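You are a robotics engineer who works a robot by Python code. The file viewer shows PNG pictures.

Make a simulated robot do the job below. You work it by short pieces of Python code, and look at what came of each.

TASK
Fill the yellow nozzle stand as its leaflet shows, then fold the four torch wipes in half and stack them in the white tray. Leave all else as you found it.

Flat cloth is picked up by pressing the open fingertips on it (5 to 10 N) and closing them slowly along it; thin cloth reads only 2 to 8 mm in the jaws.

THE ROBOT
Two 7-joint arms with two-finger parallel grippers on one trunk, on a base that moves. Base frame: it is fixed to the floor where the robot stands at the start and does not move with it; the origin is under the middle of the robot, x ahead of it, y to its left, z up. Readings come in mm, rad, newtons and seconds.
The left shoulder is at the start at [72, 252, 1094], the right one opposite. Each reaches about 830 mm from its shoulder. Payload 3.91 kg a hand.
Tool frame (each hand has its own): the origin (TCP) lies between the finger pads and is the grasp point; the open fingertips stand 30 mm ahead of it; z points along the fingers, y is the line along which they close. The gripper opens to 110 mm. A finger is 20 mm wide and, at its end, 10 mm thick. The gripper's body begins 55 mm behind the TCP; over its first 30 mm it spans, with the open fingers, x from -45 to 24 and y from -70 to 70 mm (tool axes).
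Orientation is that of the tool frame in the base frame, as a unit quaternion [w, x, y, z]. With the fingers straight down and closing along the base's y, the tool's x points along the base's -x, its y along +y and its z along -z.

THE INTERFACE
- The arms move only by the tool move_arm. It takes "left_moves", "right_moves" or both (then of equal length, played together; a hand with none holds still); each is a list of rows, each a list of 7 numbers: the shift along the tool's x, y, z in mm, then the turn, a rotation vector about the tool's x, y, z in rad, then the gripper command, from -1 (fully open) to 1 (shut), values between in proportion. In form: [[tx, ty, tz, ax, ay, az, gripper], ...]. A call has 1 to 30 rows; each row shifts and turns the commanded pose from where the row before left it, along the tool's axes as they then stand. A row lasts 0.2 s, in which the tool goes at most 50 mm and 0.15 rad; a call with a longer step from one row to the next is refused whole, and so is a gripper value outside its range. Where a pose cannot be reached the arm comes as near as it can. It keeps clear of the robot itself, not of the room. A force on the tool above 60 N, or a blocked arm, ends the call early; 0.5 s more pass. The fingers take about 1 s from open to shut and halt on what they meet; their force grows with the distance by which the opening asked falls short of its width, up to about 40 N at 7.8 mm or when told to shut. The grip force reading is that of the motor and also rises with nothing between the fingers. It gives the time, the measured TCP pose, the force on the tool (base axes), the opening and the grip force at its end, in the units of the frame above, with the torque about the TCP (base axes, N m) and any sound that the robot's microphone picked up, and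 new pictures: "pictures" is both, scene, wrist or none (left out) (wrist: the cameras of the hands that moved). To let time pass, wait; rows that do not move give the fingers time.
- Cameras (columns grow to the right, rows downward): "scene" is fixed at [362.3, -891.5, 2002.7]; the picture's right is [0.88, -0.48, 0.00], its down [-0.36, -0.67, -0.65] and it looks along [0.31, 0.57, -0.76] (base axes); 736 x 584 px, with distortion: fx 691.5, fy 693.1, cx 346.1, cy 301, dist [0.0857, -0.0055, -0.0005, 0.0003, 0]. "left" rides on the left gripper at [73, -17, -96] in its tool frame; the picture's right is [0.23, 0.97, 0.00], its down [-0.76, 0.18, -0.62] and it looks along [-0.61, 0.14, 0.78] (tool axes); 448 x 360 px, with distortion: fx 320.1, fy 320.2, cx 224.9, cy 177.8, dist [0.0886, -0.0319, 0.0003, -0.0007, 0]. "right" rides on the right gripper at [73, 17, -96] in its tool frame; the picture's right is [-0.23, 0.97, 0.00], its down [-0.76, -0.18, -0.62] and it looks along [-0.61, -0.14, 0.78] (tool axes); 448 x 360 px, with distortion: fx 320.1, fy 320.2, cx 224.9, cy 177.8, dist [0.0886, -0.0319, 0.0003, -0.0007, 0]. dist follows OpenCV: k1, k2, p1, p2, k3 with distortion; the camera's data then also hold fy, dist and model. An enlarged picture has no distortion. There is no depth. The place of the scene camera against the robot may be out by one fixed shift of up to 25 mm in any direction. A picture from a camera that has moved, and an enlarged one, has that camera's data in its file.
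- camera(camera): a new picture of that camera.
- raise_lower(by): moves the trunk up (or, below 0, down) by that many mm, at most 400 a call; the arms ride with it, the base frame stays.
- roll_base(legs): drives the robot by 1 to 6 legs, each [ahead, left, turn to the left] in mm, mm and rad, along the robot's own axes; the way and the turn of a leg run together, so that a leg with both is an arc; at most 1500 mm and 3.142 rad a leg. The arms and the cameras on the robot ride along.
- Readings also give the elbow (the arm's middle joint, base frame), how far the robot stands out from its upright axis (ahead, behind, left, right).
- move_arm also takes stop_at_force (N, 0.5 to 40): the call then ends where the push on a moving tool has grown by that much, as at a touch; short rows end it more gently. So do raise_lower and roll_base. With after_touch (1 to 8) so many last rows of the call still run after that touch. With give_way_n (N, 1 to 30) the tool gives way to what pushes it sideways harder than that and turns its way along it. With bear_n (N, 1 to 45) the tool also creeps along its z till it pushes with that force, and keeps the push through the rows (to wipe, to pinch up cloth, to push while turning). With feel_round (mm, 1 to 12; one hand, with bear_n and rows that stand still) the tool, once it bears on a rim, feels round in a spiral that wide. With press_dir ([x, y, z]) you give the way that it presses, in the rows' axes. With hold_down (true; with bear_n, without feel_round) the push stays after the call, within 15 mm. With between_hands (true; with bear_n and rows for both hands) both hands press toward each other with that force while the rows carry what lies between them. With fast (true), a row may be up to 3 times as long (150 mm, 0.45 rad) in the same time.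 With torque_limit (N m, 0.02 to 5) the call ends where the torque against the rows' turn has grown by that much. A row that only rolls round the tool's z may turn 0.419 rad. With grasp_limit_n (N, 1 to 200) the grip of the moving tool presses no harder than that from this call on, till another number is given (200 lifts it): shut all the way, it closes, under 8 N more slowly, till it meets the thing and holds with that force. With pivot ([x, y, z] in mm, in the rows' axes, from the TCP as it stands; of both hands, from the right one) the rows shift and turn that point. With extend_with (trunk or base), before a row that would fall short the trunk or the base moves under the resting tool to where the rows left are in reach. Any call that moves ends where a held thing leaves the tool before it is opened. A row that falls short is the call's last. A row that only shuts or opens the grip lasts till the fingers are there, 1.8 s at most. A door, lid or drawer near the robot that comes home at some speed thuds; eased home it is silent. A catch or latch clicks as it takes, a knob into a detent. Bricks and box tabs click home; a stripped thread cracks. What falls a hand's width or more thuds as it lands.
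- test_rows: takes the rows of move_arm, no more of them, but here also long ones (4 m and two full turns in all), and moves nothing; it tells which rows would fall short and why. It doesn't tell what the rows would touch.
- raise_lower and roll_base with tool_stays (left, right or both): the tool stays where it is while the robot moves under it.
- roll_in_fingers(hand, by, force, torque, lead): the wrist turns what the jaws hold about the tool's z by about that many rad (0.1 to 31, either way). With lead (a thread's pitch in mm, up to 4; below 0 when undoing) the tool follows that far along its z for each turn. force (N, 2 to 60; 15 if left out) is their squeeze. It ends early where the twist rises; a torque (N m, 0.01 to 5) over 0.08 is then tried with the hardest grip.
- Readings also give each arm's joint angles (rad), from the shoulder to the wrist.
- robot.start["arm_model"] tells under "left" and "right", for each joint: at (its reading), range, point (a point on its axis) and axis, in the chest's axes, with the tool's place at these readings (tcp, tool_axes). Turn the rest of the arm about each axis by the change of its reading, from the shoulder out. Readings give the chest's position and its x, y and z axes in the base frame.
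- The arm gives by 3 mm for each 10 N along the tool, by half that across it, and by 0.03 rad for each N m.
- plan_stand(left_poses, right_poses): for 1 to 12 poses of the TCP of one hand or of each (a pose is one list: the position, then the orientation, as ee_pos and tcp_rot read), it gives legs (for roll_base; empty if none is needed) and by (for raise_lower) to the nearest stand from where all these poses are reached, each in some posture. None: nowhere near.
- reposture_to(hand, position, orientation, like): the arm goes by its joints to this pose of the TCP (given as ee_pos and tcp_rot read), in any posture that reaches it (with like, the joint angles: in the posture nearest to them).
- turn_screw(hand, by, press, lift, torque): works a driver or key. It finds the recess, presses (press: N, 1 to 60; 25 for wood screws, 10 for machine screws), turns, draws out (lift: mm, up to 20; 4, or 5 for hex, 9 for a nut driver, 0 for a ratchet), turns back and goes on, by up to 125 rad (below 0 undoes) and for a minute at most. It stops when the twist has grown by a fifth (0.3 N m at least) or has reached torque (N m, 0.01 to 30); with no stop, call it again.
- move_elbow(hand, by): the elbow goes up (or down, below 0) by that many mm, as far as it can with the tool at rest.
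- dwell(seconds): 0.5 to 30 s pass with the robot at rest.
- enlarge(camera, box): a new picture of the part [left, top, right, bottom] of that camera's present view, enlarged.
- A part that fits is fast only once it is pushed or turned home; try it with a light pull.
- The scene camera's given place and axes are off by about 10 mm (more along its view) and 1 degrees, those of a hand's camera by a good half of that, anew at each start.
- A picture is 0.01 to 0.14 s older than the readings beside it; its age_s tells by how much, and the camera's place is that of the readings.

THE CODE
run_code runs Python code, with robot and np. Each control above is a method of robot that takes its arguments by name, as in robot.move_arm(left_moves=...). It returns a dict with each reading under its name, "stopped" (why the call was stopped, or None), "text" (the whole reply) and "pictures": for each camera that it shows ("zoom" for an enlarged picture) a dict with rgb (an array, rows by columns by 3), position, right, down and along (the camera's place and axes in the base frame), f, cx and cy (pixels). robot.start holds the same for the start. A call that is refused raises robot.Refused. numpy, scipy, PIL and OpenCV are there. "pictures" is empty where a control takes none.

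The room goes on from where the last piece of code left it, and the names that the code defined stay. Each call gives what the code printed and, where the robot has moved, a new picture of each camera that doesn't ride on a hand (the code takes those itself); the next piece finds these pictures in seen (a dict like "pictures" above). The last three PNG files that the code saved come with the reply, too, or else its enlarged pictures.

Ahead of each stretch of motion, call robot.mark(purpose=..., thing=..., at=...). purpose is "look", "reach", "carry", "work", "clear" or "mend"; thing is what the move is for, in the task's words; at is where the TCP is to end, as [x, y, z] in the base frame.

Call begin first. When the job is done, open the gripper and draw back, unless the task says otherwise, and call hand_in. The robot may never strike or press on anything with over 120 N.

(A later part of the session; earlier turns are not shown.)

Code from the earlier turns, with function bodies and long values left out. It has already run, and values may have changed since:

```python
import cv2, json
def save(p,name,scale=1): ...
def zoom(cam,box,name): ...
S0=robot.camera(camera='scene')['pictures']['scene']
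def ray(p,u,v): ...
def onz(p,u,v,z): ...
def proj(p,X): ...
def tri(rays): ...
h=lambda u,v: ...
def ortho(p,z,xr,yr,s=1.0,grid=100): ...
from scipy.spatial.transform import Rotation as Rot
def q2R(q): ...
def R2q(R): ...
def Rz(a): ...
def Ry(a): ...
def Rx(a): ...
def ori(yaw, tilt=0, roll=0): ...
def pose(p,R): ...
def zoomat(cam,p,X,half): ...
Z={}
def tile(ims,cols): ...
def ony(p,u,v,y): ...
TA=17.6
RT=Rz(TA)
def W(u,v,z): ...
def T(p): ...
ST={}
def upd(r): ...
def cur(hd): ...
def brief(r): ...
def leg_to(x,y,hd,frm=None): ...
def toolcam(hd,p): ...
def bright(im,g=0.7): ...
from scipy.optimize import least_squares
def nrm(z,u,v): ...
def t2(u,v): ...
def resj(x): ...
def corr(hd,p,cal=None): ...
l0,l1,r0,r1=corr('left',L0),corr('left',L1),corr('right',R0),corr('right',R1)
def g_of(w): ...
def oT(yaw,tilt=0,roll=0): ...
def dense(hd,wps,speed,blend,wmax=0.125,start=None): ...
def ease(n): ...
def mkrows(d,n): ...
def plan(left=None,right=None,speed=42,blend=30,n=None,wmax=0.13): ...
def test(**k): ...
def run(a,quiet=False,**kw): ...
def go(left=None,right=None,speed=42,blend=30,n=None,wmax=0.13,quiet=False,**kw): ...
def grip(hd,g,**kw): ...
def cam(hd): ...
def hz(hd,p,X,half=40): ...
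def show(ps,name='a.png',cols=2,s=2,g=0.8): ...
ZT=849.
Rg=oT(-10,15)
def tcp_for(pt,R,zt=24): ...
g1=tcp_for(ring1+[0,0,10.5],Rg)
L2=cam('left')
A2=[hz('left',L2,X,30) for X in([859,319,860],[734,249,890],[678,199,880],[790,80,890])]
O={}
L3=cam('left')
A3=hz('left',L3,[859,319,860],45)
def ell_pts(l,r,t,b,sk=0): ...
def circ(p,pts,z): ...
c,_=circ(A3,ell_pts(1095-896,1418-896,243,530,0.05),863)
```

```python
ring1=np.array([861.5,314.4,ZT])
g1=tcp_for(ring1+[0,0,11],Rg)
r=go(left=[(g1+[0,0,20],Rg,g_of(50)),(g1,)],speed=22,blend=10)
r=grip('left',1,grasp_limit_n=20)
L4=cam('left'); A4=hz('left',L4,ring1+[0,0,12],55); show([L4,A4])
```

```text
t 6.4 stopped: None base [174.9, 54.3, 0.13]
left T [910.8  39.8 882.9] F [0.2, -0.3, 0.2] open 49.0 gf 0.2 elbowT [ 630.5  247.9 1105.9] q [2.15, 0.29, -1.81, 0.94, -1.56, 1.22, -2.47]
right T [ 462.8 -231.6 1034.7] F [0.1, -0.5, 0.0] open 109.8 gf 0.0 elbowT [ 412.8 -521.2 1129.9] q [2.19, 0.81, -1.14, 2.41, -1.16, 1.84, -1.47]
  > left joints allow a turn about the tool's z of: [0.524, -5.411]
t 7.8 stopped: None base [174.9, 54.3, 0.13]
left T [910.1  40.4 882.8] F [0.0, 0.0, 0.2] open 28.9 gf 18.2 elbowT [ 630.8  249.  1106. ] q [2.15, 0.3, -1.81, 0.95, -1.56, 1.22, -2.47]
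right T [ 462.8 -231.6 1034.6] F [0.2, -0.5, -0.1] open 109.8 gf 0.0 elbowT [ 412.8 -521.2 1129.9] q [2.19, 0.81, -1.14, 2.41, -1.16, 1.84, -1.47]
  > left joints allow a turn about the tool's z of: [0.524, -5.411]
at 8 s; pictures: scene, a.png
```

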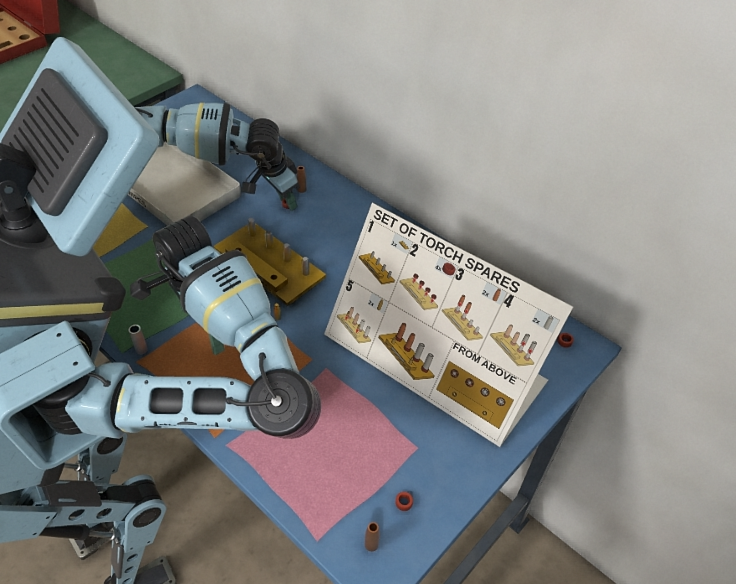

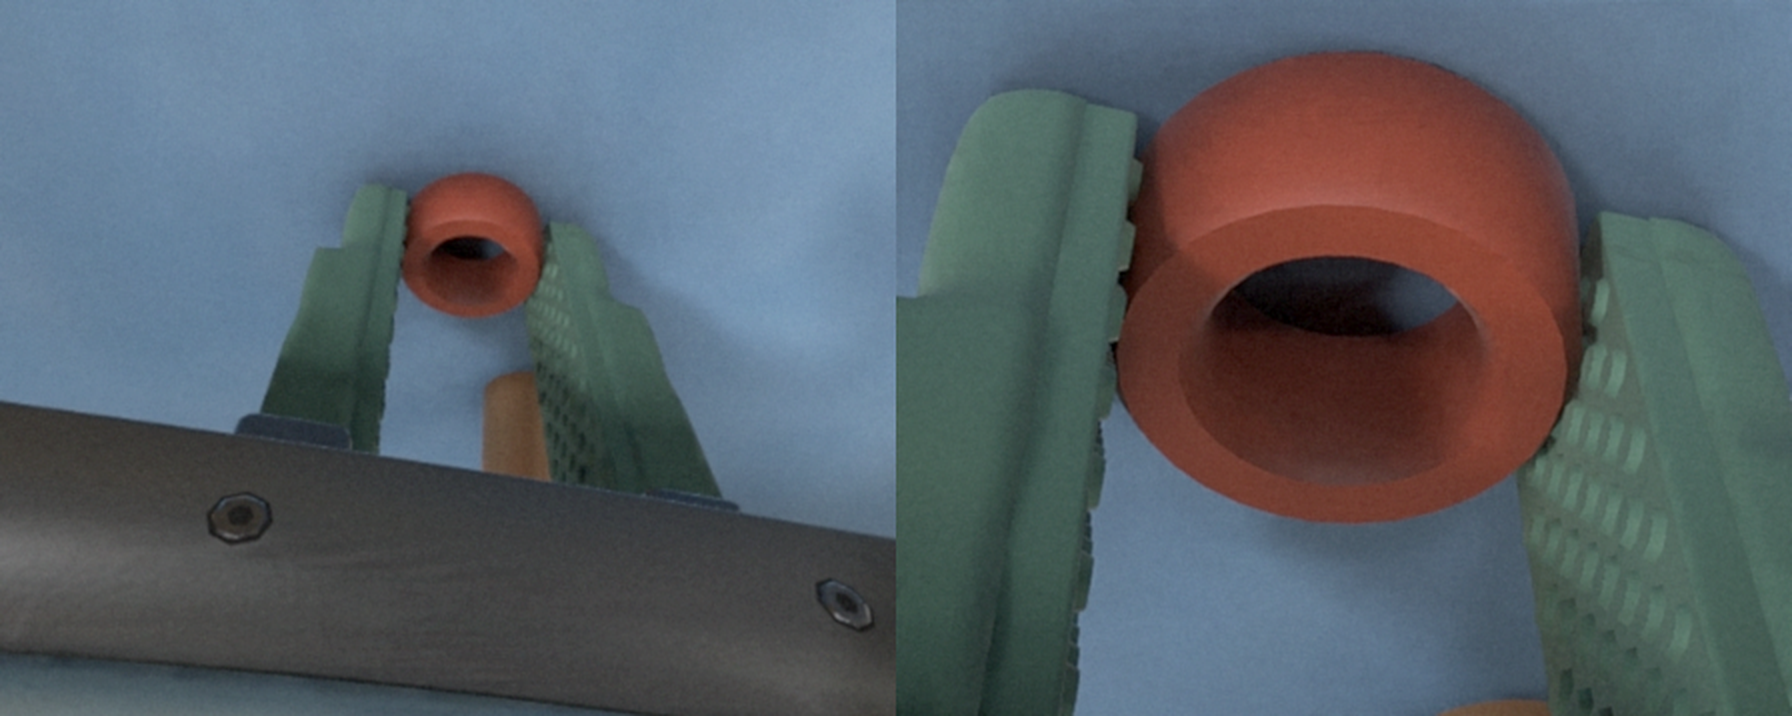

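```python
def circ_d(p,pts,d,z0):
    c0,d0=circ(p,pts,z0); o=np.asarray(p['position']); return o+(c0-o)*d/d0
np.set_printoptions(precision=2,suppress=True)
pts=ell_pts(1178-896,1492-896,256,485,0.0)
print(circ(A4,pts,863),circ_d(A4,pts,20.3,863))
pts2=ell_pts(1119-896,1565-896,205,522,0.0); print(circ(A4,pts2,863), circ(A3,ell_pts(1027-896,1480-896,184,577,0.05),863))
c=circ(A4,pts,863)[0]
rin=A4['Rt'].T@(c-[0,0,14]-A4['Pt']); print('ring bottom in tool',rin, A4['Pt'],ST['left_ee_pos'])
np.set_printoptions(precision=1,suppress=True)
peg1=np.array([735.5,247.0,909.])
robot.mark(purpose='carry',thing='red ring to the first peg',at=[float(x) for x in np.array([735.5,247,862])-Rg@rin])
P,_=cur('left'); hov=peg1+[0,0,32]-Rg@rin
r=go(left=[(P+[-6,-1,60],Rg),(hov+[40,20,22],),(hov,)],speed=36,blend=25)
L5=cam('left'); A5=hz('left',L5,peg1+[0,0,0],60); show([L5,A5])
```

```text
(array([861.71, 313.95, 863.  ]), np.float64(19.985254870698267)) [863.12 314.44 861.53]
(array([861.51, 314.29, 863.  ]), np.float64(27.92073551321101)) (array([861.61, 314.2 , 863.  ]), np.float64(28.204881312611846))
ring bottom in tool [ 2.8  -0.44 34.21] [855.61 313.59 882.78] [855.3, 313.7, 882.8]
t 9.8 stopped: None base [174.9, 54.3, 0.13]
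left T [769.8  14.8 975.3] F [0.0, 0.0, -0.1] open 28.9 gf 18.3 elbowT [ 610.1  309.9 1182.9] q [2.42, 0.47, -1.81, 1.64, -1.53, 1.36, -1.98]
right T [ 462.7 -231.7 1034.7] F [0.0, -0.1, 0.1] open 109.8 gf 0.1 elbowT [ 413.6 -521.5 1129.1] q [2.19, 0.81, -1.14, 2.41, -1.15, 1.84, -1.47]
  > left joints allow a turn about the tool's z of: [0.873, -4.887]
at 10 s; pictures: scene, a.png
```

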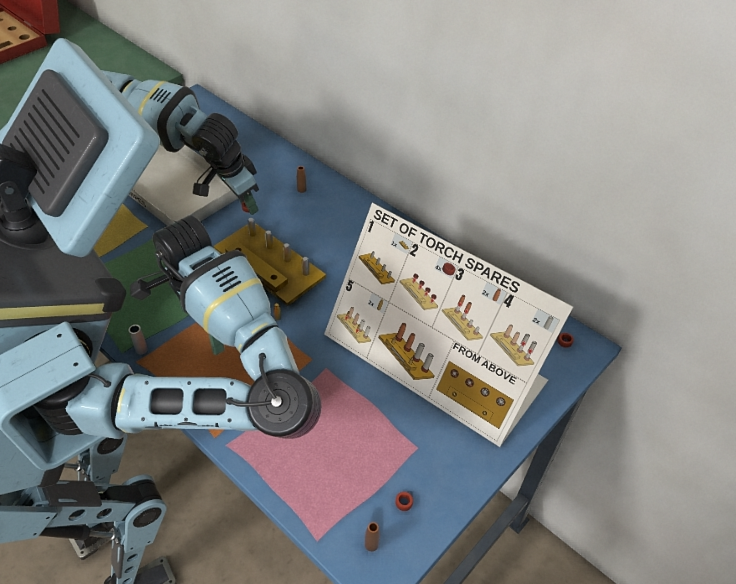

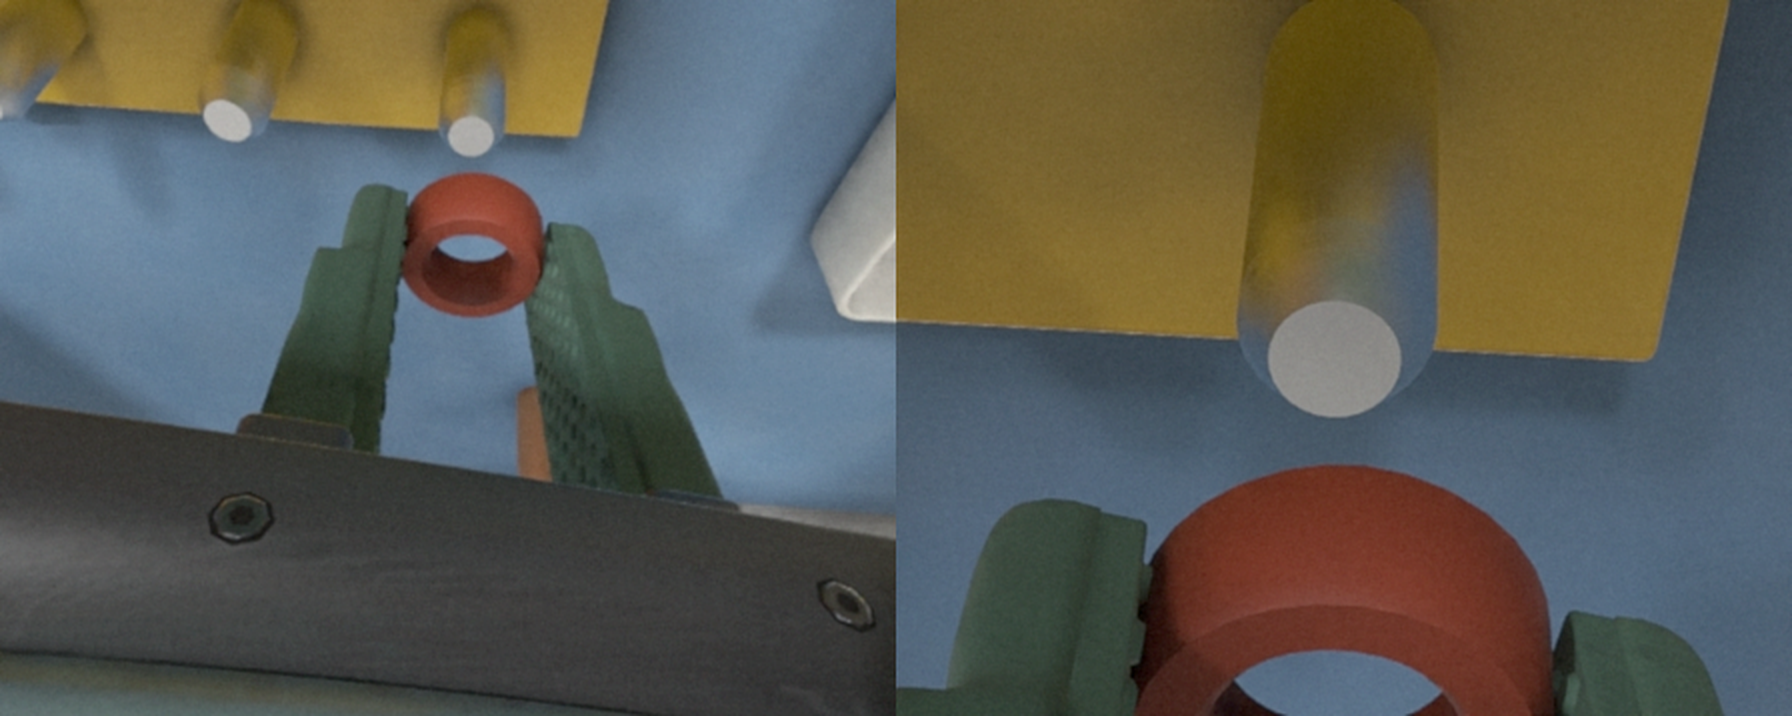

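```python
def blob(p,seed,tol=18):
    im=cv2.GaussianBlur(np.ascontiguousarray(p['rgb']).astype('float32'),(0,0),0.8)
    su,sv=int(round(seed[0])),int(round(seed[1])); c=im[sv-3:sv+4,su-3:su+4].reshape(-1,3).mean(0)
    m=(np.linalg.norm(im-c,axis=2)<tol*1.7).astype('uint8')
    m=cv2.morphologyEx(m,cv2.MORPH_OPEN,np.ones((5,5),'uint8'))
    n,lab=cv2.connectedComponents(m); m=(lab==lab[sv,su]).astype('uint8')
    cs=max(cv2.findContours(m,cv2.RETR_EXTERNAL,cv2.CHAIN_APPROX_NONE)[0],key=len)[:,0].astype(float)
    ce=cs.mean(0); d=cs-ce; cs=cs+0.8*d/np.linalg.norm(d,axis=1)[:,None]
    return [tuple(x) for x in cs[::max(1,len(cs)//40)]]
A5b=hz('left',L5,peg1+W(0,-60,0),30)
b1=blob(A5,h(1334-896,359)); b0=blob(A2[1],h(402,538)); b2=blob(A5b,proj(A5b,onz(L5,*h(228,120),909))[0])
np.set_printoptions(precision=2,suppress=True)
for z in (904,907,910,913):
    a,b=circ(A5,b1,z),circ(A5b,b2,z); print(z,a,circ(A2[1],b0,z),b,np.linalg.norm(a[0]-b[0]))
pS=[onz(Z['st'],u,v,912) for u,v in((262,110),(366,185),(474,262),(586,341))]; print([T(p) for p in pS],[np.linalg.norm(a-b) for a,b in zip(pS,pS[1:])])
print('ring now',A5['Pt']+A5['Rt']@rin)
print('plate corner',tri([ray(A5,*h(1657-896,362)),ray(L2,(728-1)/3,(323-1)/3)]))
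np.set_printoptions(precision=1,suppress=True)
```

```text
904 (array([739.56, 247.39, 904.  ]), np.float64(11.408973323859028)) (array([740.01, 247.84, 904.  ]), np.float64(11.250411265537991)) (array([759.05, 188.6 , 904.  ]), np.float64(11.335122713980104)) 61.932515329097754
907 (array([737.62, 246.74, 907.  ]), np.float64(11.17184266480334)) (array([737.5 , 247.77, 907.  ]), np.float64(11.096200303230454)) (array([756.7 , 189.17, 907.  ]), np.float64(11.09952700847083)) 60.64527433399399
910 (array([735.67, 246.08, 910.  ]), np.float64(10.934712005800154)) (array([734.99, 247.69, 910.  ]), np.float64(10.941989341099518)) (array([754.35, 189.74, 910.  ]), np.float64(10.863931303118004)) 59.35803333887987
913 (array([733.73, 245.43, 913.  ]), np.float64(10.697581346767265)) (array([732.49, 247.62, 913.  ]), np.float64(10.787778378552483)) (array([752.  , 190.31, 913.  ]), np.float64(10.628335597491157)) 58.07079234376859
[array([775.08,  15.05, 912.  ]), array([774.91, -45.  , 912.  ]), array([ 775.07, -104.89,  912.  ]), array([ 775.52, -164.55,  912.  ])] [np.float64(60.0429782340509), np.float64(59.88991557826777), np.float64(59.66758306248335)]
ring now [735.98 247.27 941.35]
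plate corner (array([756.04, 291.15, 858.26]), [np.float64(0.10715839991977866), np.float64(0.1071583999196297)])
at 10 s; pictures: 087_zoom.png
```

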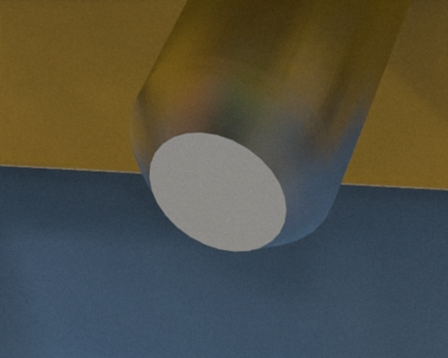

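```python
peg1=np.array([736.6,246.4,908.5]); PL=858.5
def anchor(hd,p): ST[hd+'_ee_pos']=list(p['Pt']); ST[hd+'_tcp_rot']=R2q(p['Rt'])
anchor('left',A5)
Rc=A5['Rt']
r=go(left=[(peg1+[0,0,6]-Rc@rin,Rc)],speed=16,quiet=True)
tg=np.array([peg1[0],peg1[1],PL-2])-Rc@rin
L6=cam('left'); anchor('left',L6); print(L6['Pt']+L6['Rt']@rin)
r=go(left=[(tg,Rc)],speed=5,n=12,stop_at_force=6)
L6=cam('left'); print(L6['Pt']+L6['Rt']@rin); show([L6,hz('left',L6,L6['Pt']+L6['Rt']@rin+[0,0,15],70)])
```

```text
[736.5 246.1 913.7]
t 13.9 stopped: stopped in row 12 (left hand): the force on the tool changed by as much as was asked; the commanded pose now lies on the row's line, as far along as the tool got base [174.9, 54.3, 0.13]
left T [770.3  13.2 896.6] F [0.1, -0.2, 0.2] open 28.9 gf 18.0 elbowT [ 619.3  306.1 1142.9] q [2.29, 0.47, -1.87, 1.66, -1.67, 1.25, -1.92]
right T [ 462.6 -231.6 1034.6] F [-0.1, -0.2, 0.1] open 109.8 gf 0.1 elbowT [ 413.6 -521.5 1129.1] q [2.19, 0.81, -1.14, 2.41, -1.15, 1.84, -1.47]
  > left joints allow a turn about the tool's z of: [1.047, -4.887]
  > stopped in row 12 (left hand): the force on the tool changed by as much as was asked; the commanded pose now lies on the row's line, as far along as the tool got
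[736.8 245.8 862.6]
at 14 s; pictures: scene, a.png
```

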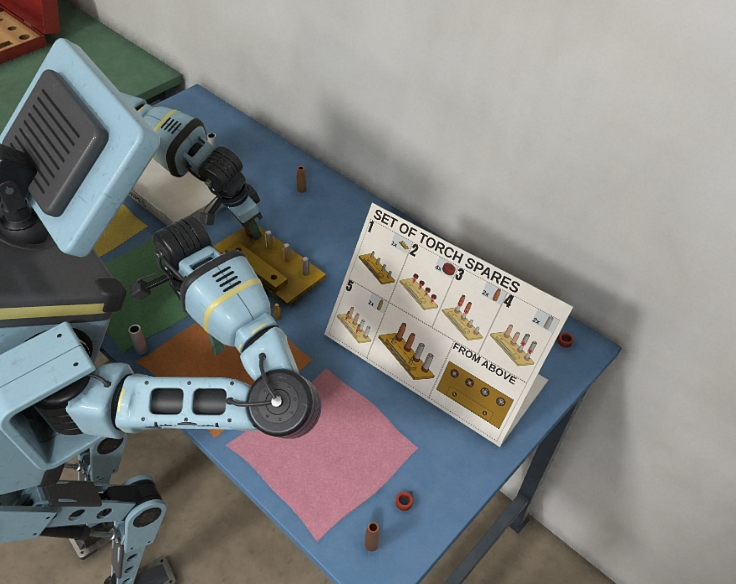

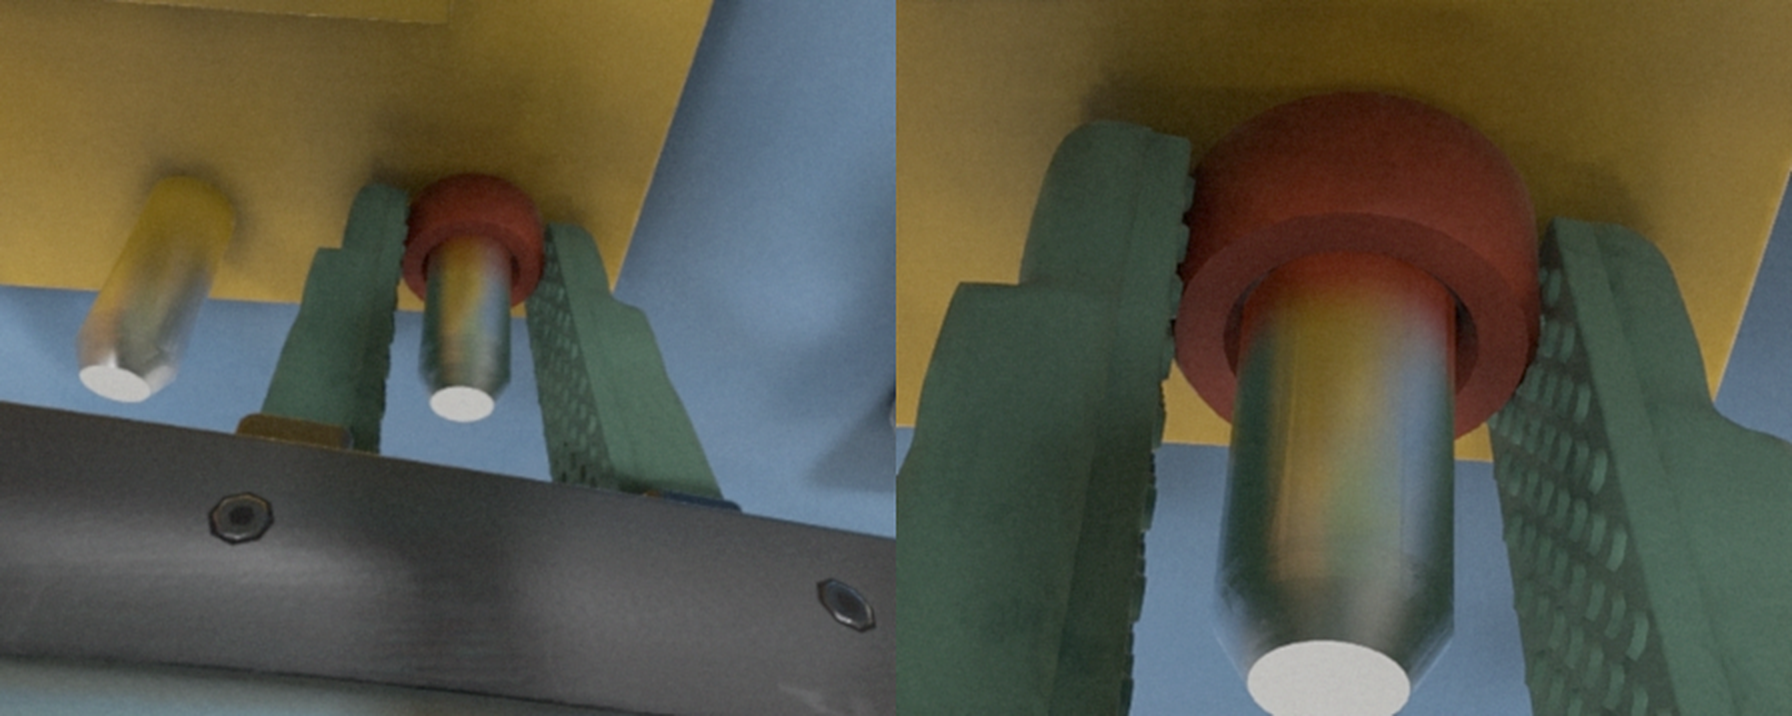

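```python
np.set_printoptions(precision=2,suppress=True)
print('peg1',tri([ray(L6,*h(462.5,404)),ray(A5,*h(1334.5-896,359))]))
p2,_=tri([ray(L6,*h(115,383)),ray(L5,*h(228,120))]); print('peg2',p2,_)
for z in (858,860,862,864): print(z,np.linalg.norm(onz(L6,*h(195,176),z)[:2]-p2[:2]))
print('corner',tri([ray(A5,*h(1657-896,362)),ray(L2,(728-1)/3,(323-1)/3)]))
np.set_printoptions(precision=1,suppress=True)
anchor('left',L6)
for hd,pp,t in [('right',W(1019,-682,885),0),('right',W(1019,-682,885),20)]:
  for yaw in (30,45,60,90):
    r=robot.plan_stand(right_poses=[pose(pp,oT(yaw,t)),pose(pp+[0,0,100],oT(yaw,t))],left_poses=[pose(W(522,-670,885),oT(yaw,0))])
    l=r.get('legs'); x0,y0,h0=ST['robot x, y, heading']
    print(t,yaw,r['text'].replace('\n',' '), T(np.array([x0,y0,0])+Rz(np.degrees(h0))@[l[0][0],l[0][1],0]) if l else None)
```

```text
peg1 (array([736.53, 246.19, 908.62]), [np.float64(0.21700437587166727), np.float64(0.2170043758717063)])
peg2 [754.57 189.21 909.06] [np.float64(0.3296093235493721), np.float64(0.32960932354925765)]
858 4.155598053739933
860 5.814818542495637
862 7.6034094040963955
864 9.448182620837798
corner (array([756.04, 291.15, 858.26]), [np.float64(0.10715839991977866), np.float64(0.1071583999196297)])
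0 30 legs: [[525.0, -975.0, 0.0], [0.0, 0.0, 1.571]] by: 0.0 [  528.1 -1053.4     0. ]
0 45 legs: [[525.0, -975.0, 0.0], [0.0, 0.0, 1.571]] by: 0.0 [  528.1 -1053.4     0. ]
0 60 legs: [[525.0, -975.0, 0.0], [0.0, 0.0, 1.571]] by: 0.0 [  528.1 -1053.4     0. ]
0 90 legs: [[525.0, -975.0, 0.0], [0.0, 0.0, 1.571]] by: 0.0 [  528.1 -1053.4     0. ]
20 30 legs: [[525.0, -975.0, 0.0], [0.0, 0.0, 1.047]] by: 100.0 [  528.1 -1053.4     0. ]
20 45 legs: [[525.0, -975.0, 0.0], [0.0, 0.0, 1.047]] by: 100.0 [  528.1 -1053.4     0. ]
20 60 legs: [[525.0, -975.0, 0.0], [0.0, 0.0, 1.047]] by: 100.0 [  528.1 -1053.4     0. ]
20 90 legs: [[525.0, -975.0, 0.0], [0.0, 0.0, 1.047]] by: 100.0 [  528.1 -1053.4     0. ]
at 14 s; pictures: scene
```

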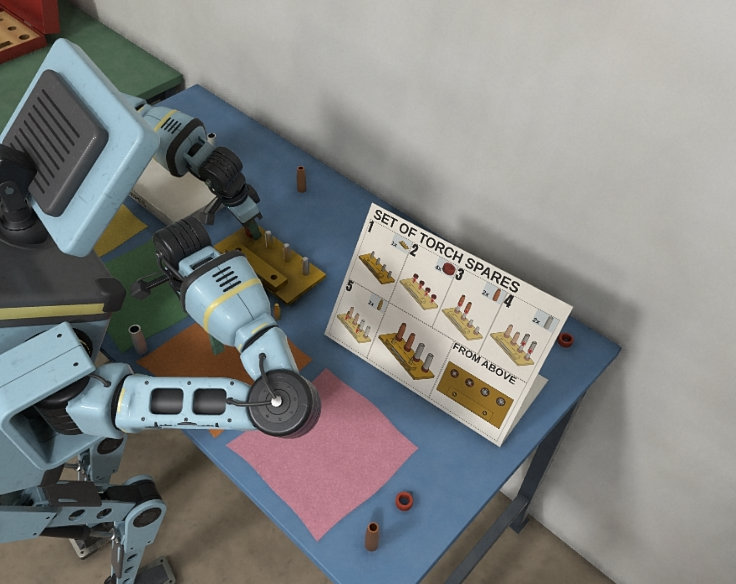

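```python
PL=862.3
P,Rc=cur('left')
test(left=[(P+[0,0,70],Rc),(W(770,10,1040),oT(-52,20))])
robot.mark(purpose='clear',thing='red ring on the first peg',at=[float(x) for x in W(770,10,1040)])
r=grip('left',g_of(46),quiet=True)
r=go(left=[(P+[0,0,75],Rc),(W(770,10,1040),oT(-52,20),g_of(95))],blend=15)
L7=cam('left'); show([L7],s=3)
```

```text
9 rows: every row is in reach
t 16.9 stopped: None base [174.9, 54.3, 0.13]
left T [ 769.5   10.3 1040. ] F [0.0, 0.0, -0.5] open 94.6 gf 0.0 elbowT [ 602.3  340.7 1181.9] q [2.41, 0.57, -1.63, 1.63, -1.41, 1.33, -2.81]
right T [ 462.8 -231.5 1034.7] F [-0.1, -0.1, -0.2] open 109.8 gf 0.0 elbowT [ 413.6 -521.5 1129.1] q [2.19, 0.81, -1.13, 2.41, -1.15, 1.84, -1.47]
  > left joints allow a turn about the tool's z of: [0.175, -6.109]
at 17 s; pictures: scene, a.png
```

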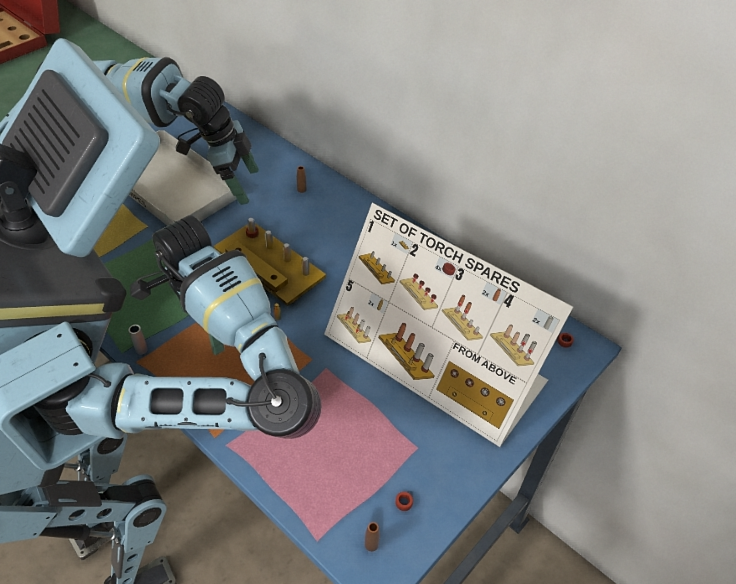

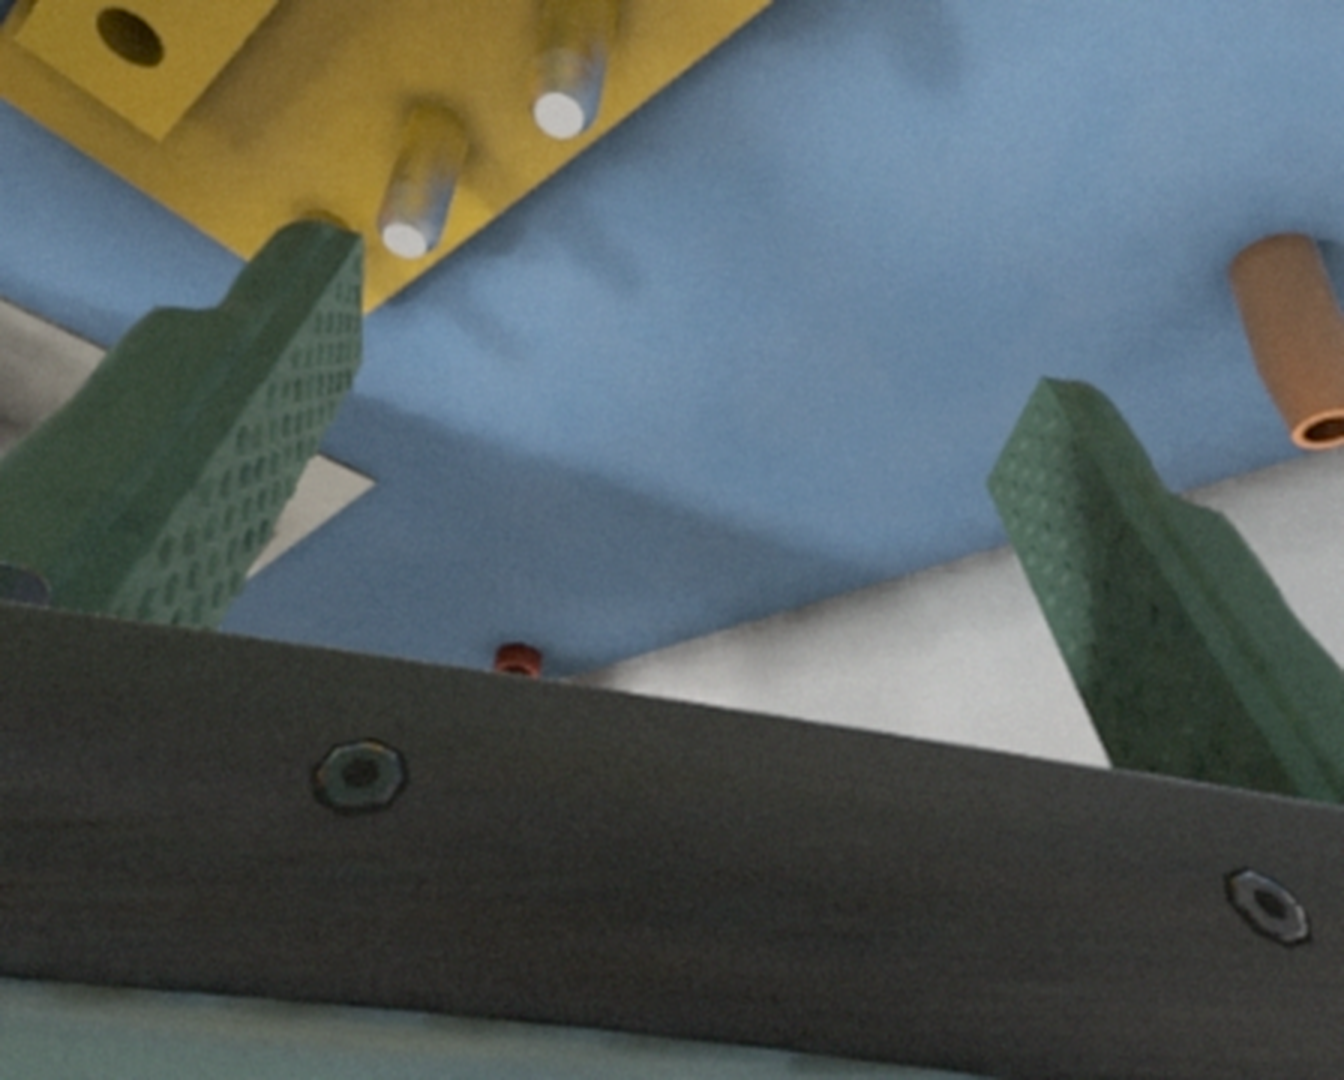

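```python
ZT=850.
t3=lambda u,v:((u-1)/3,(v-1)/3)
A7=hz('left',L7,onz(L7,*t3(518,660),857),30)
A7b=hz('left',L7,onz(L7,*t3(330,560),857),45)
show([A7,A7b])
print('ring4',T(onz(L7,*t3(518,662),857)))
for n,uv in dict(foot=(376,484),foot2=(247,577),foot3=(0,298),w1=(575,678),w2=(1330,452),occl=(230,628)).items(): print(n,T(onz(L7,*t3(*uv),ZT)))
print('hole2',T(onz(L7,*t3(131,37),879)),'peg2',T(onz(L7,*t3(559,115),908.6)),'peg3',T(onz(L7,*t3(405,240),908.6)))
print('cu1',T(tri(O['cu1top']+[ray(L7,*t3(1326,428))])[0]))
H2=hz('left',L7,onz(L7,*t3(131,37),879),30)
for n,(u,v) in dict(ring2=(1131,679),ring3=(808,1000)).items(): print(n,T(onz(S0,*h(u,v),864)))
for z in (1095,1105,1115): print(T(onz(S0,*h(744,405),z)),T(onz(S0,*h(1145,612),z)))
print([T(onz(S0,*h(*uv),ZT)) for uv in((649,668),(1001,893),(1096,760),(1243,695),(668,1166),(880,1166))])
```

```text
ring4 [1052.3 -384.   857. ]
foot [ 883.6 -299.1  850. ]
foot2 [ 897.9 -443.7  850. ]
foot3 [ 727.7 -313.5  850. ]
w1 [1100.8 -382.5  850. ]
w2 [1095.1   52.8  850. ]
occl [ 927.8 -517.9  850. ]
hole2 [ 709.5 -138.4  879. ] peg2 [775.9 -48.3 908.6] peg3 [ 776.7 -108.1  908.6]
cu1 [980.3  59.2 916. ]
ring2 [1015.5 -681.3  864. ]
ring3 [ 521.9 -669.7  864. ]
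[ 854.7 -282.3 1095. ] [ 894.8 -707.2 1095. ]
[ 846.1 -289.8 1105. ] [ 885.8 -710.  1105. ]
[ 837.5 -297.2 1115. ] [ 876.7 -712.8 1115. ]
[array([ 690.2, -306.5,  850. ]), array([ 730.1, -726.5,  850. ]), array([ 916.2, -707.9,  850. ]), array([1087.6, -770.1,  850. ]), array([ 343.2, -675.3,  850. ]), array([ 461.8, -798. ,  850. ])]
at 17 s; pictures: a.png
```

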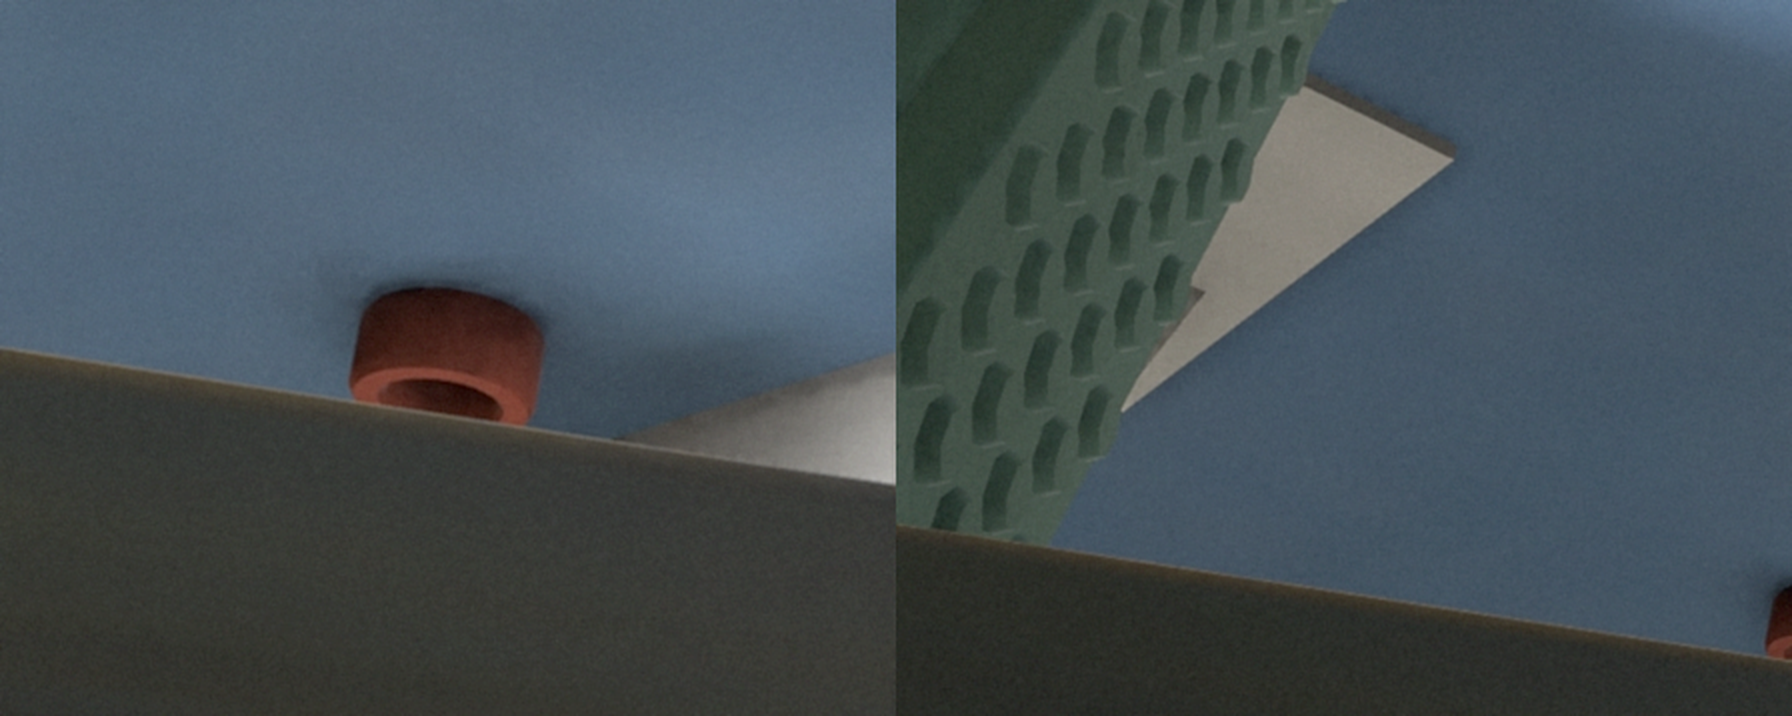

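```python
AM=robot.start['arm_model']
def chest_of(base,cpos=(54.8,1.9,1103.6),bow=30.22):
    x,y,hd=base; Rb=Rz(np.degrees(hd)); return np.array([x,y,0])+Rb@np.array(cpos),Rb@Ry(bow)
def fk(hd,q,chest):
    m=AM[hd]; R=np.eye(3); t=np.zeros(3); pts=[]; axs=[]
    for i in range(7):
        a=np.array(m['axis'][i]);a=a/np.linalg.norm(a); p=np.array(m['point'][i])
        pw=R@p+t; aw=R@a; pts.append(pw); axs.append(aw)
        Ri=Rot.from_rotvec(aw*(q[i]-m['at'][i])).as_matrix(); R=Ri@R; t=Ri@(t-pw)+pw
    P=R@np.array(m['tcp'])+t; Rt=R@np.array(m['tool_axes']).T
    c,Rc=chest
    return c+Rc@P,Rc@Rt,(Rc@np.array(pts).T).T+c,(Rc@np.array(axs).T).T
ch=(np.array(ST['chest position']),np.array(ST['chest axes']).T)
print(ch[0],chest_of(ST['robot x, y, heading'])[0])
for hd in('left','right'):
    P,R,pts,ax=fk(hd,ST[hd+'_joint angles'],ch); print(P,ST[hd+'_ee_pos'],Rot.from_matrix(R.T@cur(hd)[1]).magnitude(),pts[3],ST[hd+'_elbow'])
    print(np.linalg.norm(pts[3]-pts[1]),np.linalg.norm(pts[5]-pts[3]),np.linalg.norm(P-pts[5]))
def swivel(hd,pts):
    S,E,Wc=pts[1],pts[3],pts[5]; n=(Wc-S)/np.linalg.norm(Wc-S); up=np.array([0,0,1.])-n*n[2]; up/=np.linalg.norm(up); lf=np.cross(up,n)
    e=E-S; o=e@lf*(1 if hd=='left' else -1); return np.degrees(np.arctan2(e@up,o))
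def ik(hd,P,R,chest,sw,q0=None):
    m=AM[hd]; lo,hi=np.array(m['range']).T; q0=np.array(m['at'] if q0 is None else q0,float)
    def res(q):
        p,r,pts,_=fk(hd,q,chest); return np.r_[p-P,300*Rot.from_matrix(r.T@R).as_rotvec(),0.3*((swivel(hd,pts)-sw+180)%360-180)]
    s=least_squares(res,np.clip(q0,lo+.06,hi-.06),bounds=(lo+.05,hi-.05),max_nfev=40,xtol=1e-4,ftol=1e-4)
    return s.x,np.linalg.norm(s.fun[:6])
for hd in('left','right'): print(hd,swivel(hd,fk(hd,ST[hd+'_joint angles'],ch)[2]),swivel(hd,fk(hd,AM[hd]['at'],ch)[2]))
for q in ([2.15,0.29,-1.81,0.94,-1.56,1.22,-2.47],[2.29,0.47,-1.87,1.66,-1.67,1.25,-1.92],[2.57,0.65,-1.72,1.92,-1.36,1.49,-2.03]): print(swivel('left',fk('left',q,ch)[2]))
LF=[W(690,-306,850),W(730,-726,850),W(846,-290,1105)]
def d_leaf(X):
    a=LF[1]-LF[0]; b=LF[2]-LF[0]; b=b-a*(a@b)/(a@a); d=X-LF[0]
    s=np.clip(d@a/(a@a),0,1); t=np.clip(d@b/(b@b),0,1)
    return np.linalg.norm(d-np.outer(s,a)-np.outer(t,b),axis=1)
def spheres(hd,q,chest):
    P,R,pts,ax=fk(hd,q,chest); S,E,Wc=pts[1],pts[3],pts[5]; o=[]
    for f in np.linspace(0,1,7): o.append((S+(E-S)*f,58))
    o.append((E,68))
    for f,r in((.15,55),(.3,55),(.45,66),(.6,68),(.7,62),(.85,50),(1,60)): o.append((E+(Wc-E)*f,r))
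    sg=-1 if hd=='left' else 1
    for p,r in(((0,0,-135),50),((-35,0,-105),30),((0,45,-75),36),((0,-45,-75),36),((-15,0,-75),34),((73,17*sg,-100),28),((45,10*sg,-120),20),((0,0,-35),28),((0,0,10),22)): o.append((P+R@np.array(p,float),r))
    return np.array([a for a,_ in o]),np.array([r for _,r in o])
def clear(hd,q,chest):
    C,r=spheres(hd,q,chest); Ct=C@RT
    return round((d_leaf(C)-r).min()),round((1092-Ct[:,0]-r).min()),round((Ct[:-1,2]-r[:-1]-850).min())
def baseT(u,v,yaw): p=W(u,v,0); return (p[0],p[1],np.radians(TA+yaw))
r4=W(1050,-383,861)
for b in [(190,-300,-20),(190,-200,-30),(170,-200,-45),(150,-250,-60)]:
    c=chest_of(baseT(*b))
    for yaw,t in((-20,40),(-40,40),(-40,55)):
        R=oT(yaw,t); q,e=ik('left',tcp_for(r4,R),R,c,20,[2.15,0.29,-1.81,0.94,-1.56,1.22,-2.47]); print(b,yaw,t,'err',round(e),clear('left',q,c))
```

```text
[ 227.7   63.6 1102.7] [ 229.    63.3 1103.6]
[ 730.8  242.5 1040.2] [730.4, 242.5, 1040.0] 0.0026296086918505017 [ 470.7  506.6 1182.4] [471.1, 506.9, 1181.9]
334.1472606511489 308.7797268036565 190.0186088461585
[ 511.1  -81.  1034.9] [511.1, -80.7, 1034.7] 0.0016340420307340688 [ 551.7 -372.2 1128.8] [551.9, -372.0, 1129.1]
334.13517927589146 308.6651251574022 189.97765286267241
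left 6.27972271826308 8.077779187381058
right -9.801553948735659 -9.770857862233846
12.806864426370328
15.426958202256111
12.212615430108585
(190, -300, -20) -20 40 err 0 (-40, 28, 28)
(190, -300, -20) -40 40 err 27 (0, 45, 28)
(190, -300, -20) -40 55 err 2 (29, 30, -6)
(190, -200, -30) -20 40 err 0 (-27, 28, 28)
(190, -200, -30) -40 40 err 9 (15, 34, 28)
(190, -200, -30) -40 55 err 0 (43, 29, -6)
(170, -200, -45) -20 40 err 0 (-12, 28, 28)
(170, -200, -45) -40 40 err 0 (24, 26, 28)
(170, -200, -45) -40 55 err 0 (48, 29, -6)
(150, -250, -60) -20 40 err 0 (-16, 28, 28)
(150, -250, -60) -40 40 err 0 (17, 26, 28)
(150, -250, -60) -40 55 err 0 (40, 29, -6)
at 17 s; pictures: none, as the robot has not moved
```

```python
def tcp_ring(c,R,gap=3.0,fwd=None):
    # c: ring centre on table; lowest fingertip corner 'gap' above the table
    zax=R[:,2]; t=np.arccos(-zax[2]); hdir=np.array([zax[0],zax[1],0]); hdir=hdir/(np.linalg.norm(hdir)+1e-9)
    corner=R@np.array([9.7,0,30.]); off=(9.7*max(0,1-t/np.radians(55)) if fwd is None else fwd)
    if t<0.02: hdir=-R[:,0]
    return np.array([c[0],c[1],c[2]+gap])-hdir*off-corner
q0=[2.15,0.29,-1.81,0.94,-1.56,1.22,-2.47]
r4=W(1050,-383,850)
for b in [(185,-130,-33),(185,-180,-33),(185,-230,-33),(165,-150,-47),(165,-200,-47)]:
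    c=chest_of(baseT(*b))
    for yaw,t in((-35,40),(-45,35),(-45,45),(-55,45)):
        R=oT(yaw,t); o=[]
        for sw in(0,20):
            q,e=ik('left',tcp_ring(r4,R),R,c,sw,q0); o.append((round(e),clear('left',q,c),round(q[3],2),round(q[6],2)))
        print(b,yaw,t,o)
```

```text
(185, -130, -33) -35 40 [(15, (2, 38, 32), np.float64(0.32), np.float64(-2.95)), (15, (1, 38, 32), np.float64(0.32), np.float64(-2.95))]
(185, -130, -33) -45 35 [(44, (17, 54, 35), np.float64(0.58), np.float64(-2.95)), (44, (16, 54, 35), np.float64(0.58), np.float64(-2.95))]
(185, -130, -33) -45 45 [(22, (34, 43, 20), np.float64(0.62), np.float64(-2.95)), (22, (33, 43, 20), np.float64(0.62), np.float64(-2.95))]
(185, -130, -33) -55 45 [(52, (49, 55, 17), np.float64(0.81), np.float64(-2.95)), (51, (49, 55, 17), np.float64(0.81), np.float64(-2.95))]
(185, -180, -33) -35 40 [(0, (5, 27, 31), np.float64(0.54), np.float64(-2.91)), (0, (2, 27, 31), np.float64(0.54), np.float64(-2.91))]
(185, -180, -33) -45 35 [(32, (14, 43, 34), np.float64(0.72), np.float64(-2.95)), (32, (14, 43, 34), np.float64(0.72), np.float64(-2.95))]
(185, -180, -33) -45 45 [(13, (35, 35, 21), np.float64(0.78), np.float64(-2.95)), (13, (34, 35, 21), np.float64(0.78), np.float64(-2.95))]
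(185, -180, -33) -55 45 [(46, (45, 49, 17), np.float64(0.95), np.float64(-2.95)), (46, (45, 49, 17), np.float64(0.95), np.float64(-2.95))]
(185, -230, -33) -35 40 [(0, (13, 27, 31), np.float64(0.82), np.float64(-2.81)), (0, (7, 27, 31), np.float64(0.82), np.float64(-2.78))]
(185, -230, -33) -45 35 [(26, (14, 37, 34), np.float64(0.87), np.float64(-2.95)), (26, (13, 37, 34), np.float64(0.87), np.float64(-2.95))]
(185, -230, -33) -45 45 [(9, (36, 31, 21), np.float64(0.93), np.float64(-2.95)), (9, (34, 31, 21), np.float64(0.93), np.float64(-2.95))]
(185, -230, -33) -55 45 [(45, (41, 46, 17), np.float64(1.07), np.float64(-2.95)), (45, (40, 46, 17), np.float64(1.07), np.float64(-2.95))]
(165, -150, -47) -35 40 [(0, (20, 27, 31), np.float64(0.85), np.float64(-2.72)), (0, (14, 27, 31), np.float64(0.85), np.float64(-2.68))]
(165, -150, -47) -45 35 [(18, (22, 29, 34), np.float64(0.83), np.float64(-2.95)), (18, (21, 29, 34), np.float64(0.83), np.float64(-2.95))]
(165, -150, -47) -45 45 [(0, (46, 24, 22), np.float64(0.91), np.float64(-2.95)), (0, (40, 23, 22), np.float64(0.9), np.float64(-2.95))]
(165, -150, -47) -55 45 [(35, (50, 38, 18), np.float64(1.05), np.float64(-2.95)), (35, (49, 38, 18), np.float64(1.05), np.float64(-2.95))]
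(165, -200, -47) -35 40 [(0, (22, 27, 31), np.float64(1.03), np.float64(-2.7)), (0, (15, 27, 31), np.float64(1.03), np.float64(-2.64))]
(165, -200, -47) -45 35 [(15, (22, 27, 34), np.float64(0.98), np.float64(-2.95)), (15, (20, 27, 34), np.float64(0.97), np.float64(-2.95))]
(165, -200, -47) -45 45 [(0, (46, 23, 22), np.float64(1.06), np.float64(-2.95)), (0, (40, 23, 22), np.float64(1.05), np.float64(-2.94))]
(165, -200, -47) -55 45 [(36, (45, 38, 18), np.float64(1.17), np.float64(-2.95)), (36, (44, 38, 18), np.float64(1.17), np.float64(-2.95))]
at 17 s; pictures: none, as the robot has not moved
```

```python
def ps(**k):
    r=robot.plan_stand(**k); l=r.get('legs'); x0,y0,h0=ST['robot x, y, heading']
    if not l: return r['text'].replace('\n',' ')
    p=T(np.array([x0,y0,0])+Rz(np.degrees(h0))@[l[0][0],l[0][1],0])
    return (round(p[0]),round(p[1]),round(np.degrees(h0+sum(x[2] for x in l))-TA,1),r.get('by'))
for yaw,t in((-35,40),(-40,45),(-45,45),(-30,20),(-20,10),(0,0)):
    R=oT(yaw,t); print(yaw,t,ps(left_poses=[pose(tcp_ring(r4,R),R)]))
zoom('scene',[0,330,260,584],'a.png');
for y in (-100,-150,-200): 
    print(y,[ (Rz(-7.45)@(ony(S0,u,v,54+y)-[175,54,0])) for u,v in((60,470),(70,495),(30,510),(165,505),(105,365))])
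```

```text
-35 40 (191, -383, np.float64(-40.2), 0.0)
-40 45 (191, -383, np.float64(-40.2), 0.0)
-45 45 (191, -383, np.float64(-40.2), 0.0)
-30 20 (689, -1006, np.float64(-10.2), 0.0)
-20 10 (689, -1006, np.float64(-10.2), 0.0)
0 0 (689, -1006, np.float64(-10.2), 0.0)
-100 [array([-11.1, -99.4, 723.8]), array([-21.1, -98.1, 622.4]), array([-95.7, -88.3, 634.1]), array([ 136.3, -118.7,  399.6]), array([ 141.7, -119.4,  976.1])]
-150 [array([  -6.7, -150.4,  799.5]), array([ -16.1, -149.2,  704. ]), array([ -86.3, -140. ,  715. ]), array([ 132. , -168.5,  494.4]), array([ 137. , -169.2, 1036.8])]
-200 [array([  -2.3, -201.4,  875.1]), array([ -11.1, -200.2,  785.6]), array([ -76.9, -191.6,  796. ]), array([ 127.6, -218.4,  589.2]), array([ 132.4, -219. , 1097.5])]
at 17 s; pictures: scene, a.png
```

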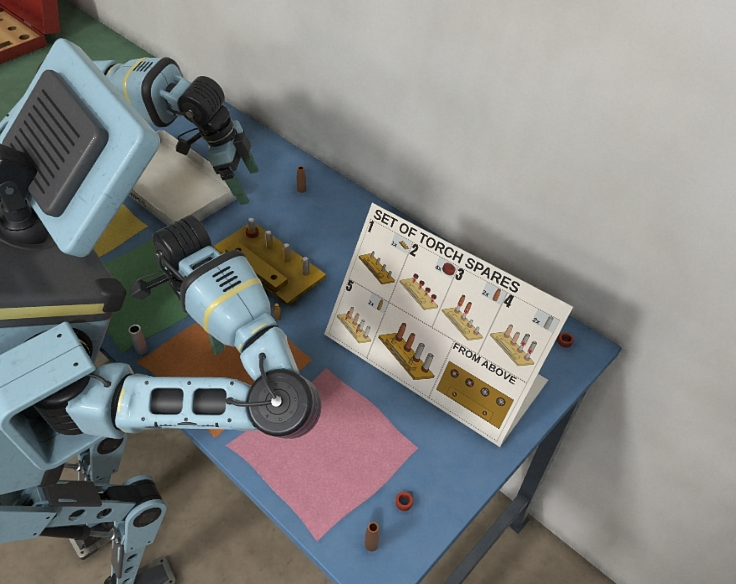

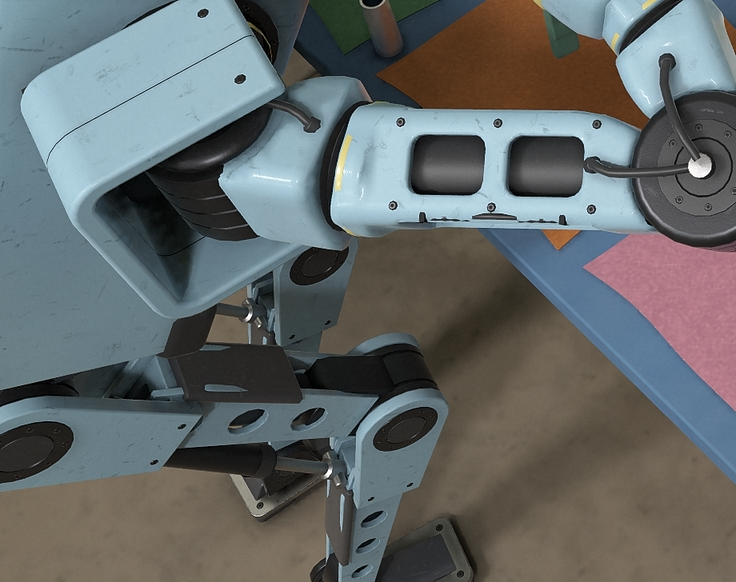

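```python
R4=oT(-41,45); g4=tcp_ring(r4,R4); print(T(g4))
b=baseT(175,-185,-46)
def chk(hd,wps,base=None,sw=12,step=40,q=None):
    c=chest_of(base) if base is not None else (np.array(ST['chest position']),np.array(ST['chest axes']).T)
    d=dense(hd,wps,42,30); q=ST[hd+'_joint angles'] if q is None else q
    for i in range(0,401,step):
        q,e=ik(hd,d['P'][i],Rot.from_quat(d['Q'][i]).as_matrix(),c,sw,q); print(T(d['P'][i]),round(e),clear(hd,q,c),np.round(q,2).tolist())
pre4=g4+W(-22,22,55)
chk('left',[(W(930,-150,1000),oT(-45,38)),(pre4,R4),(g4,)],b)
robot.mark(purpose='reach',thing='red ring behind the leaflet, by the wall',at=[float(x) for x in g4])
r=upd(robot.roll_base(legs=[leg_to(*b)],tool_stays='left')); brief(r); print(T([*r['robot x, y, heading'][:2],0]))
```

```text
[1037.8 -372.4  881.1]
[ 769.5   10.3 1040. ] 37 (261, 283, 103) [2.82, 2.0, -1.56, 2.19, -1.47, 1.96, -2.95]
[ 805.8  -25.9 1031. ] 30 (220, 249, 131) [2.61, 1.94, -1.53, 2.14, -1.53, 1.7, -2.95]
[ 842.1  -62.2 1021.9] 20 (184, 214, 175) [2.15, 1.89, -1.3, 2.07, -1.53, 1.38, -2.95]
[ 878.4  -98.4 1012.9] 9 (151, 177, 164) [1.71, 1.83, -1.02, 1.97, -1.52, 1.14, -2.95]
[ 914.5 -134.8 1003.8] 1 (124, 141, 154) [1.06, 1.84, -0.55, 1.86, -1.46, 0.88, -2.95]
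[ 941.3 -176.5  991.5] 0 (93, 117, 141) [0.55, 1.79, -0.09, 1.77, -1.54, 0.8, -2.86]
[ 961.  -222.4  976.9] 0 (70, 99, 125) [-0.07, 1.8, 0.51, 1.69, -1.64, 0.77, -2.75]
[ 980.7 -268.4  962.2] 0 (56, 82, 109) [-0.51, 1.89, 0.92, 1.58, -1.73, 0.75, -2.67]
[1000.4 -314.3  947.6] 0 (28, 64, 91) [-0.76, 2.01, 1.14, 1.44, -1.78, 0.71, -2.62]
[1019.6 -352.6  924.6] 0 (30, 45, 66) [-0.92, 2.13, 1.25, 1.27, -1.81, 0.67, -2.62]
[1037.8 -372.4  881.1] 0 (39, 27, 22) [-1.07, 2.23, 1.34, 1.08, -1.78, 0.6, -2.7]
t 21.4 stopped: None base [219.5, -73.4, -0.341]
left T [ 769.7   10.2 1039.5] F [-0.1, 0.0, -0.4] open 94.6 gf 0.0 elbowT [ 583.   296.7 1081.8] q [2.62, 1.72, -1.61, 2.15, -1.43, 1.67, -2.95]
right T [ 332.1 -472.4 1034.4] F [-0.1, -0.2, -0.1] open 109.8 gf 0.1 elbowT [ 156.8 -708.8 1128.8] q [2.19, 0.81, -1.14, 2.41, -1.15, 1.84, -1.47]
  > cut short: leg 1
[ 187.  -136.3    0. ]
at 21 s; pictures: scene
```

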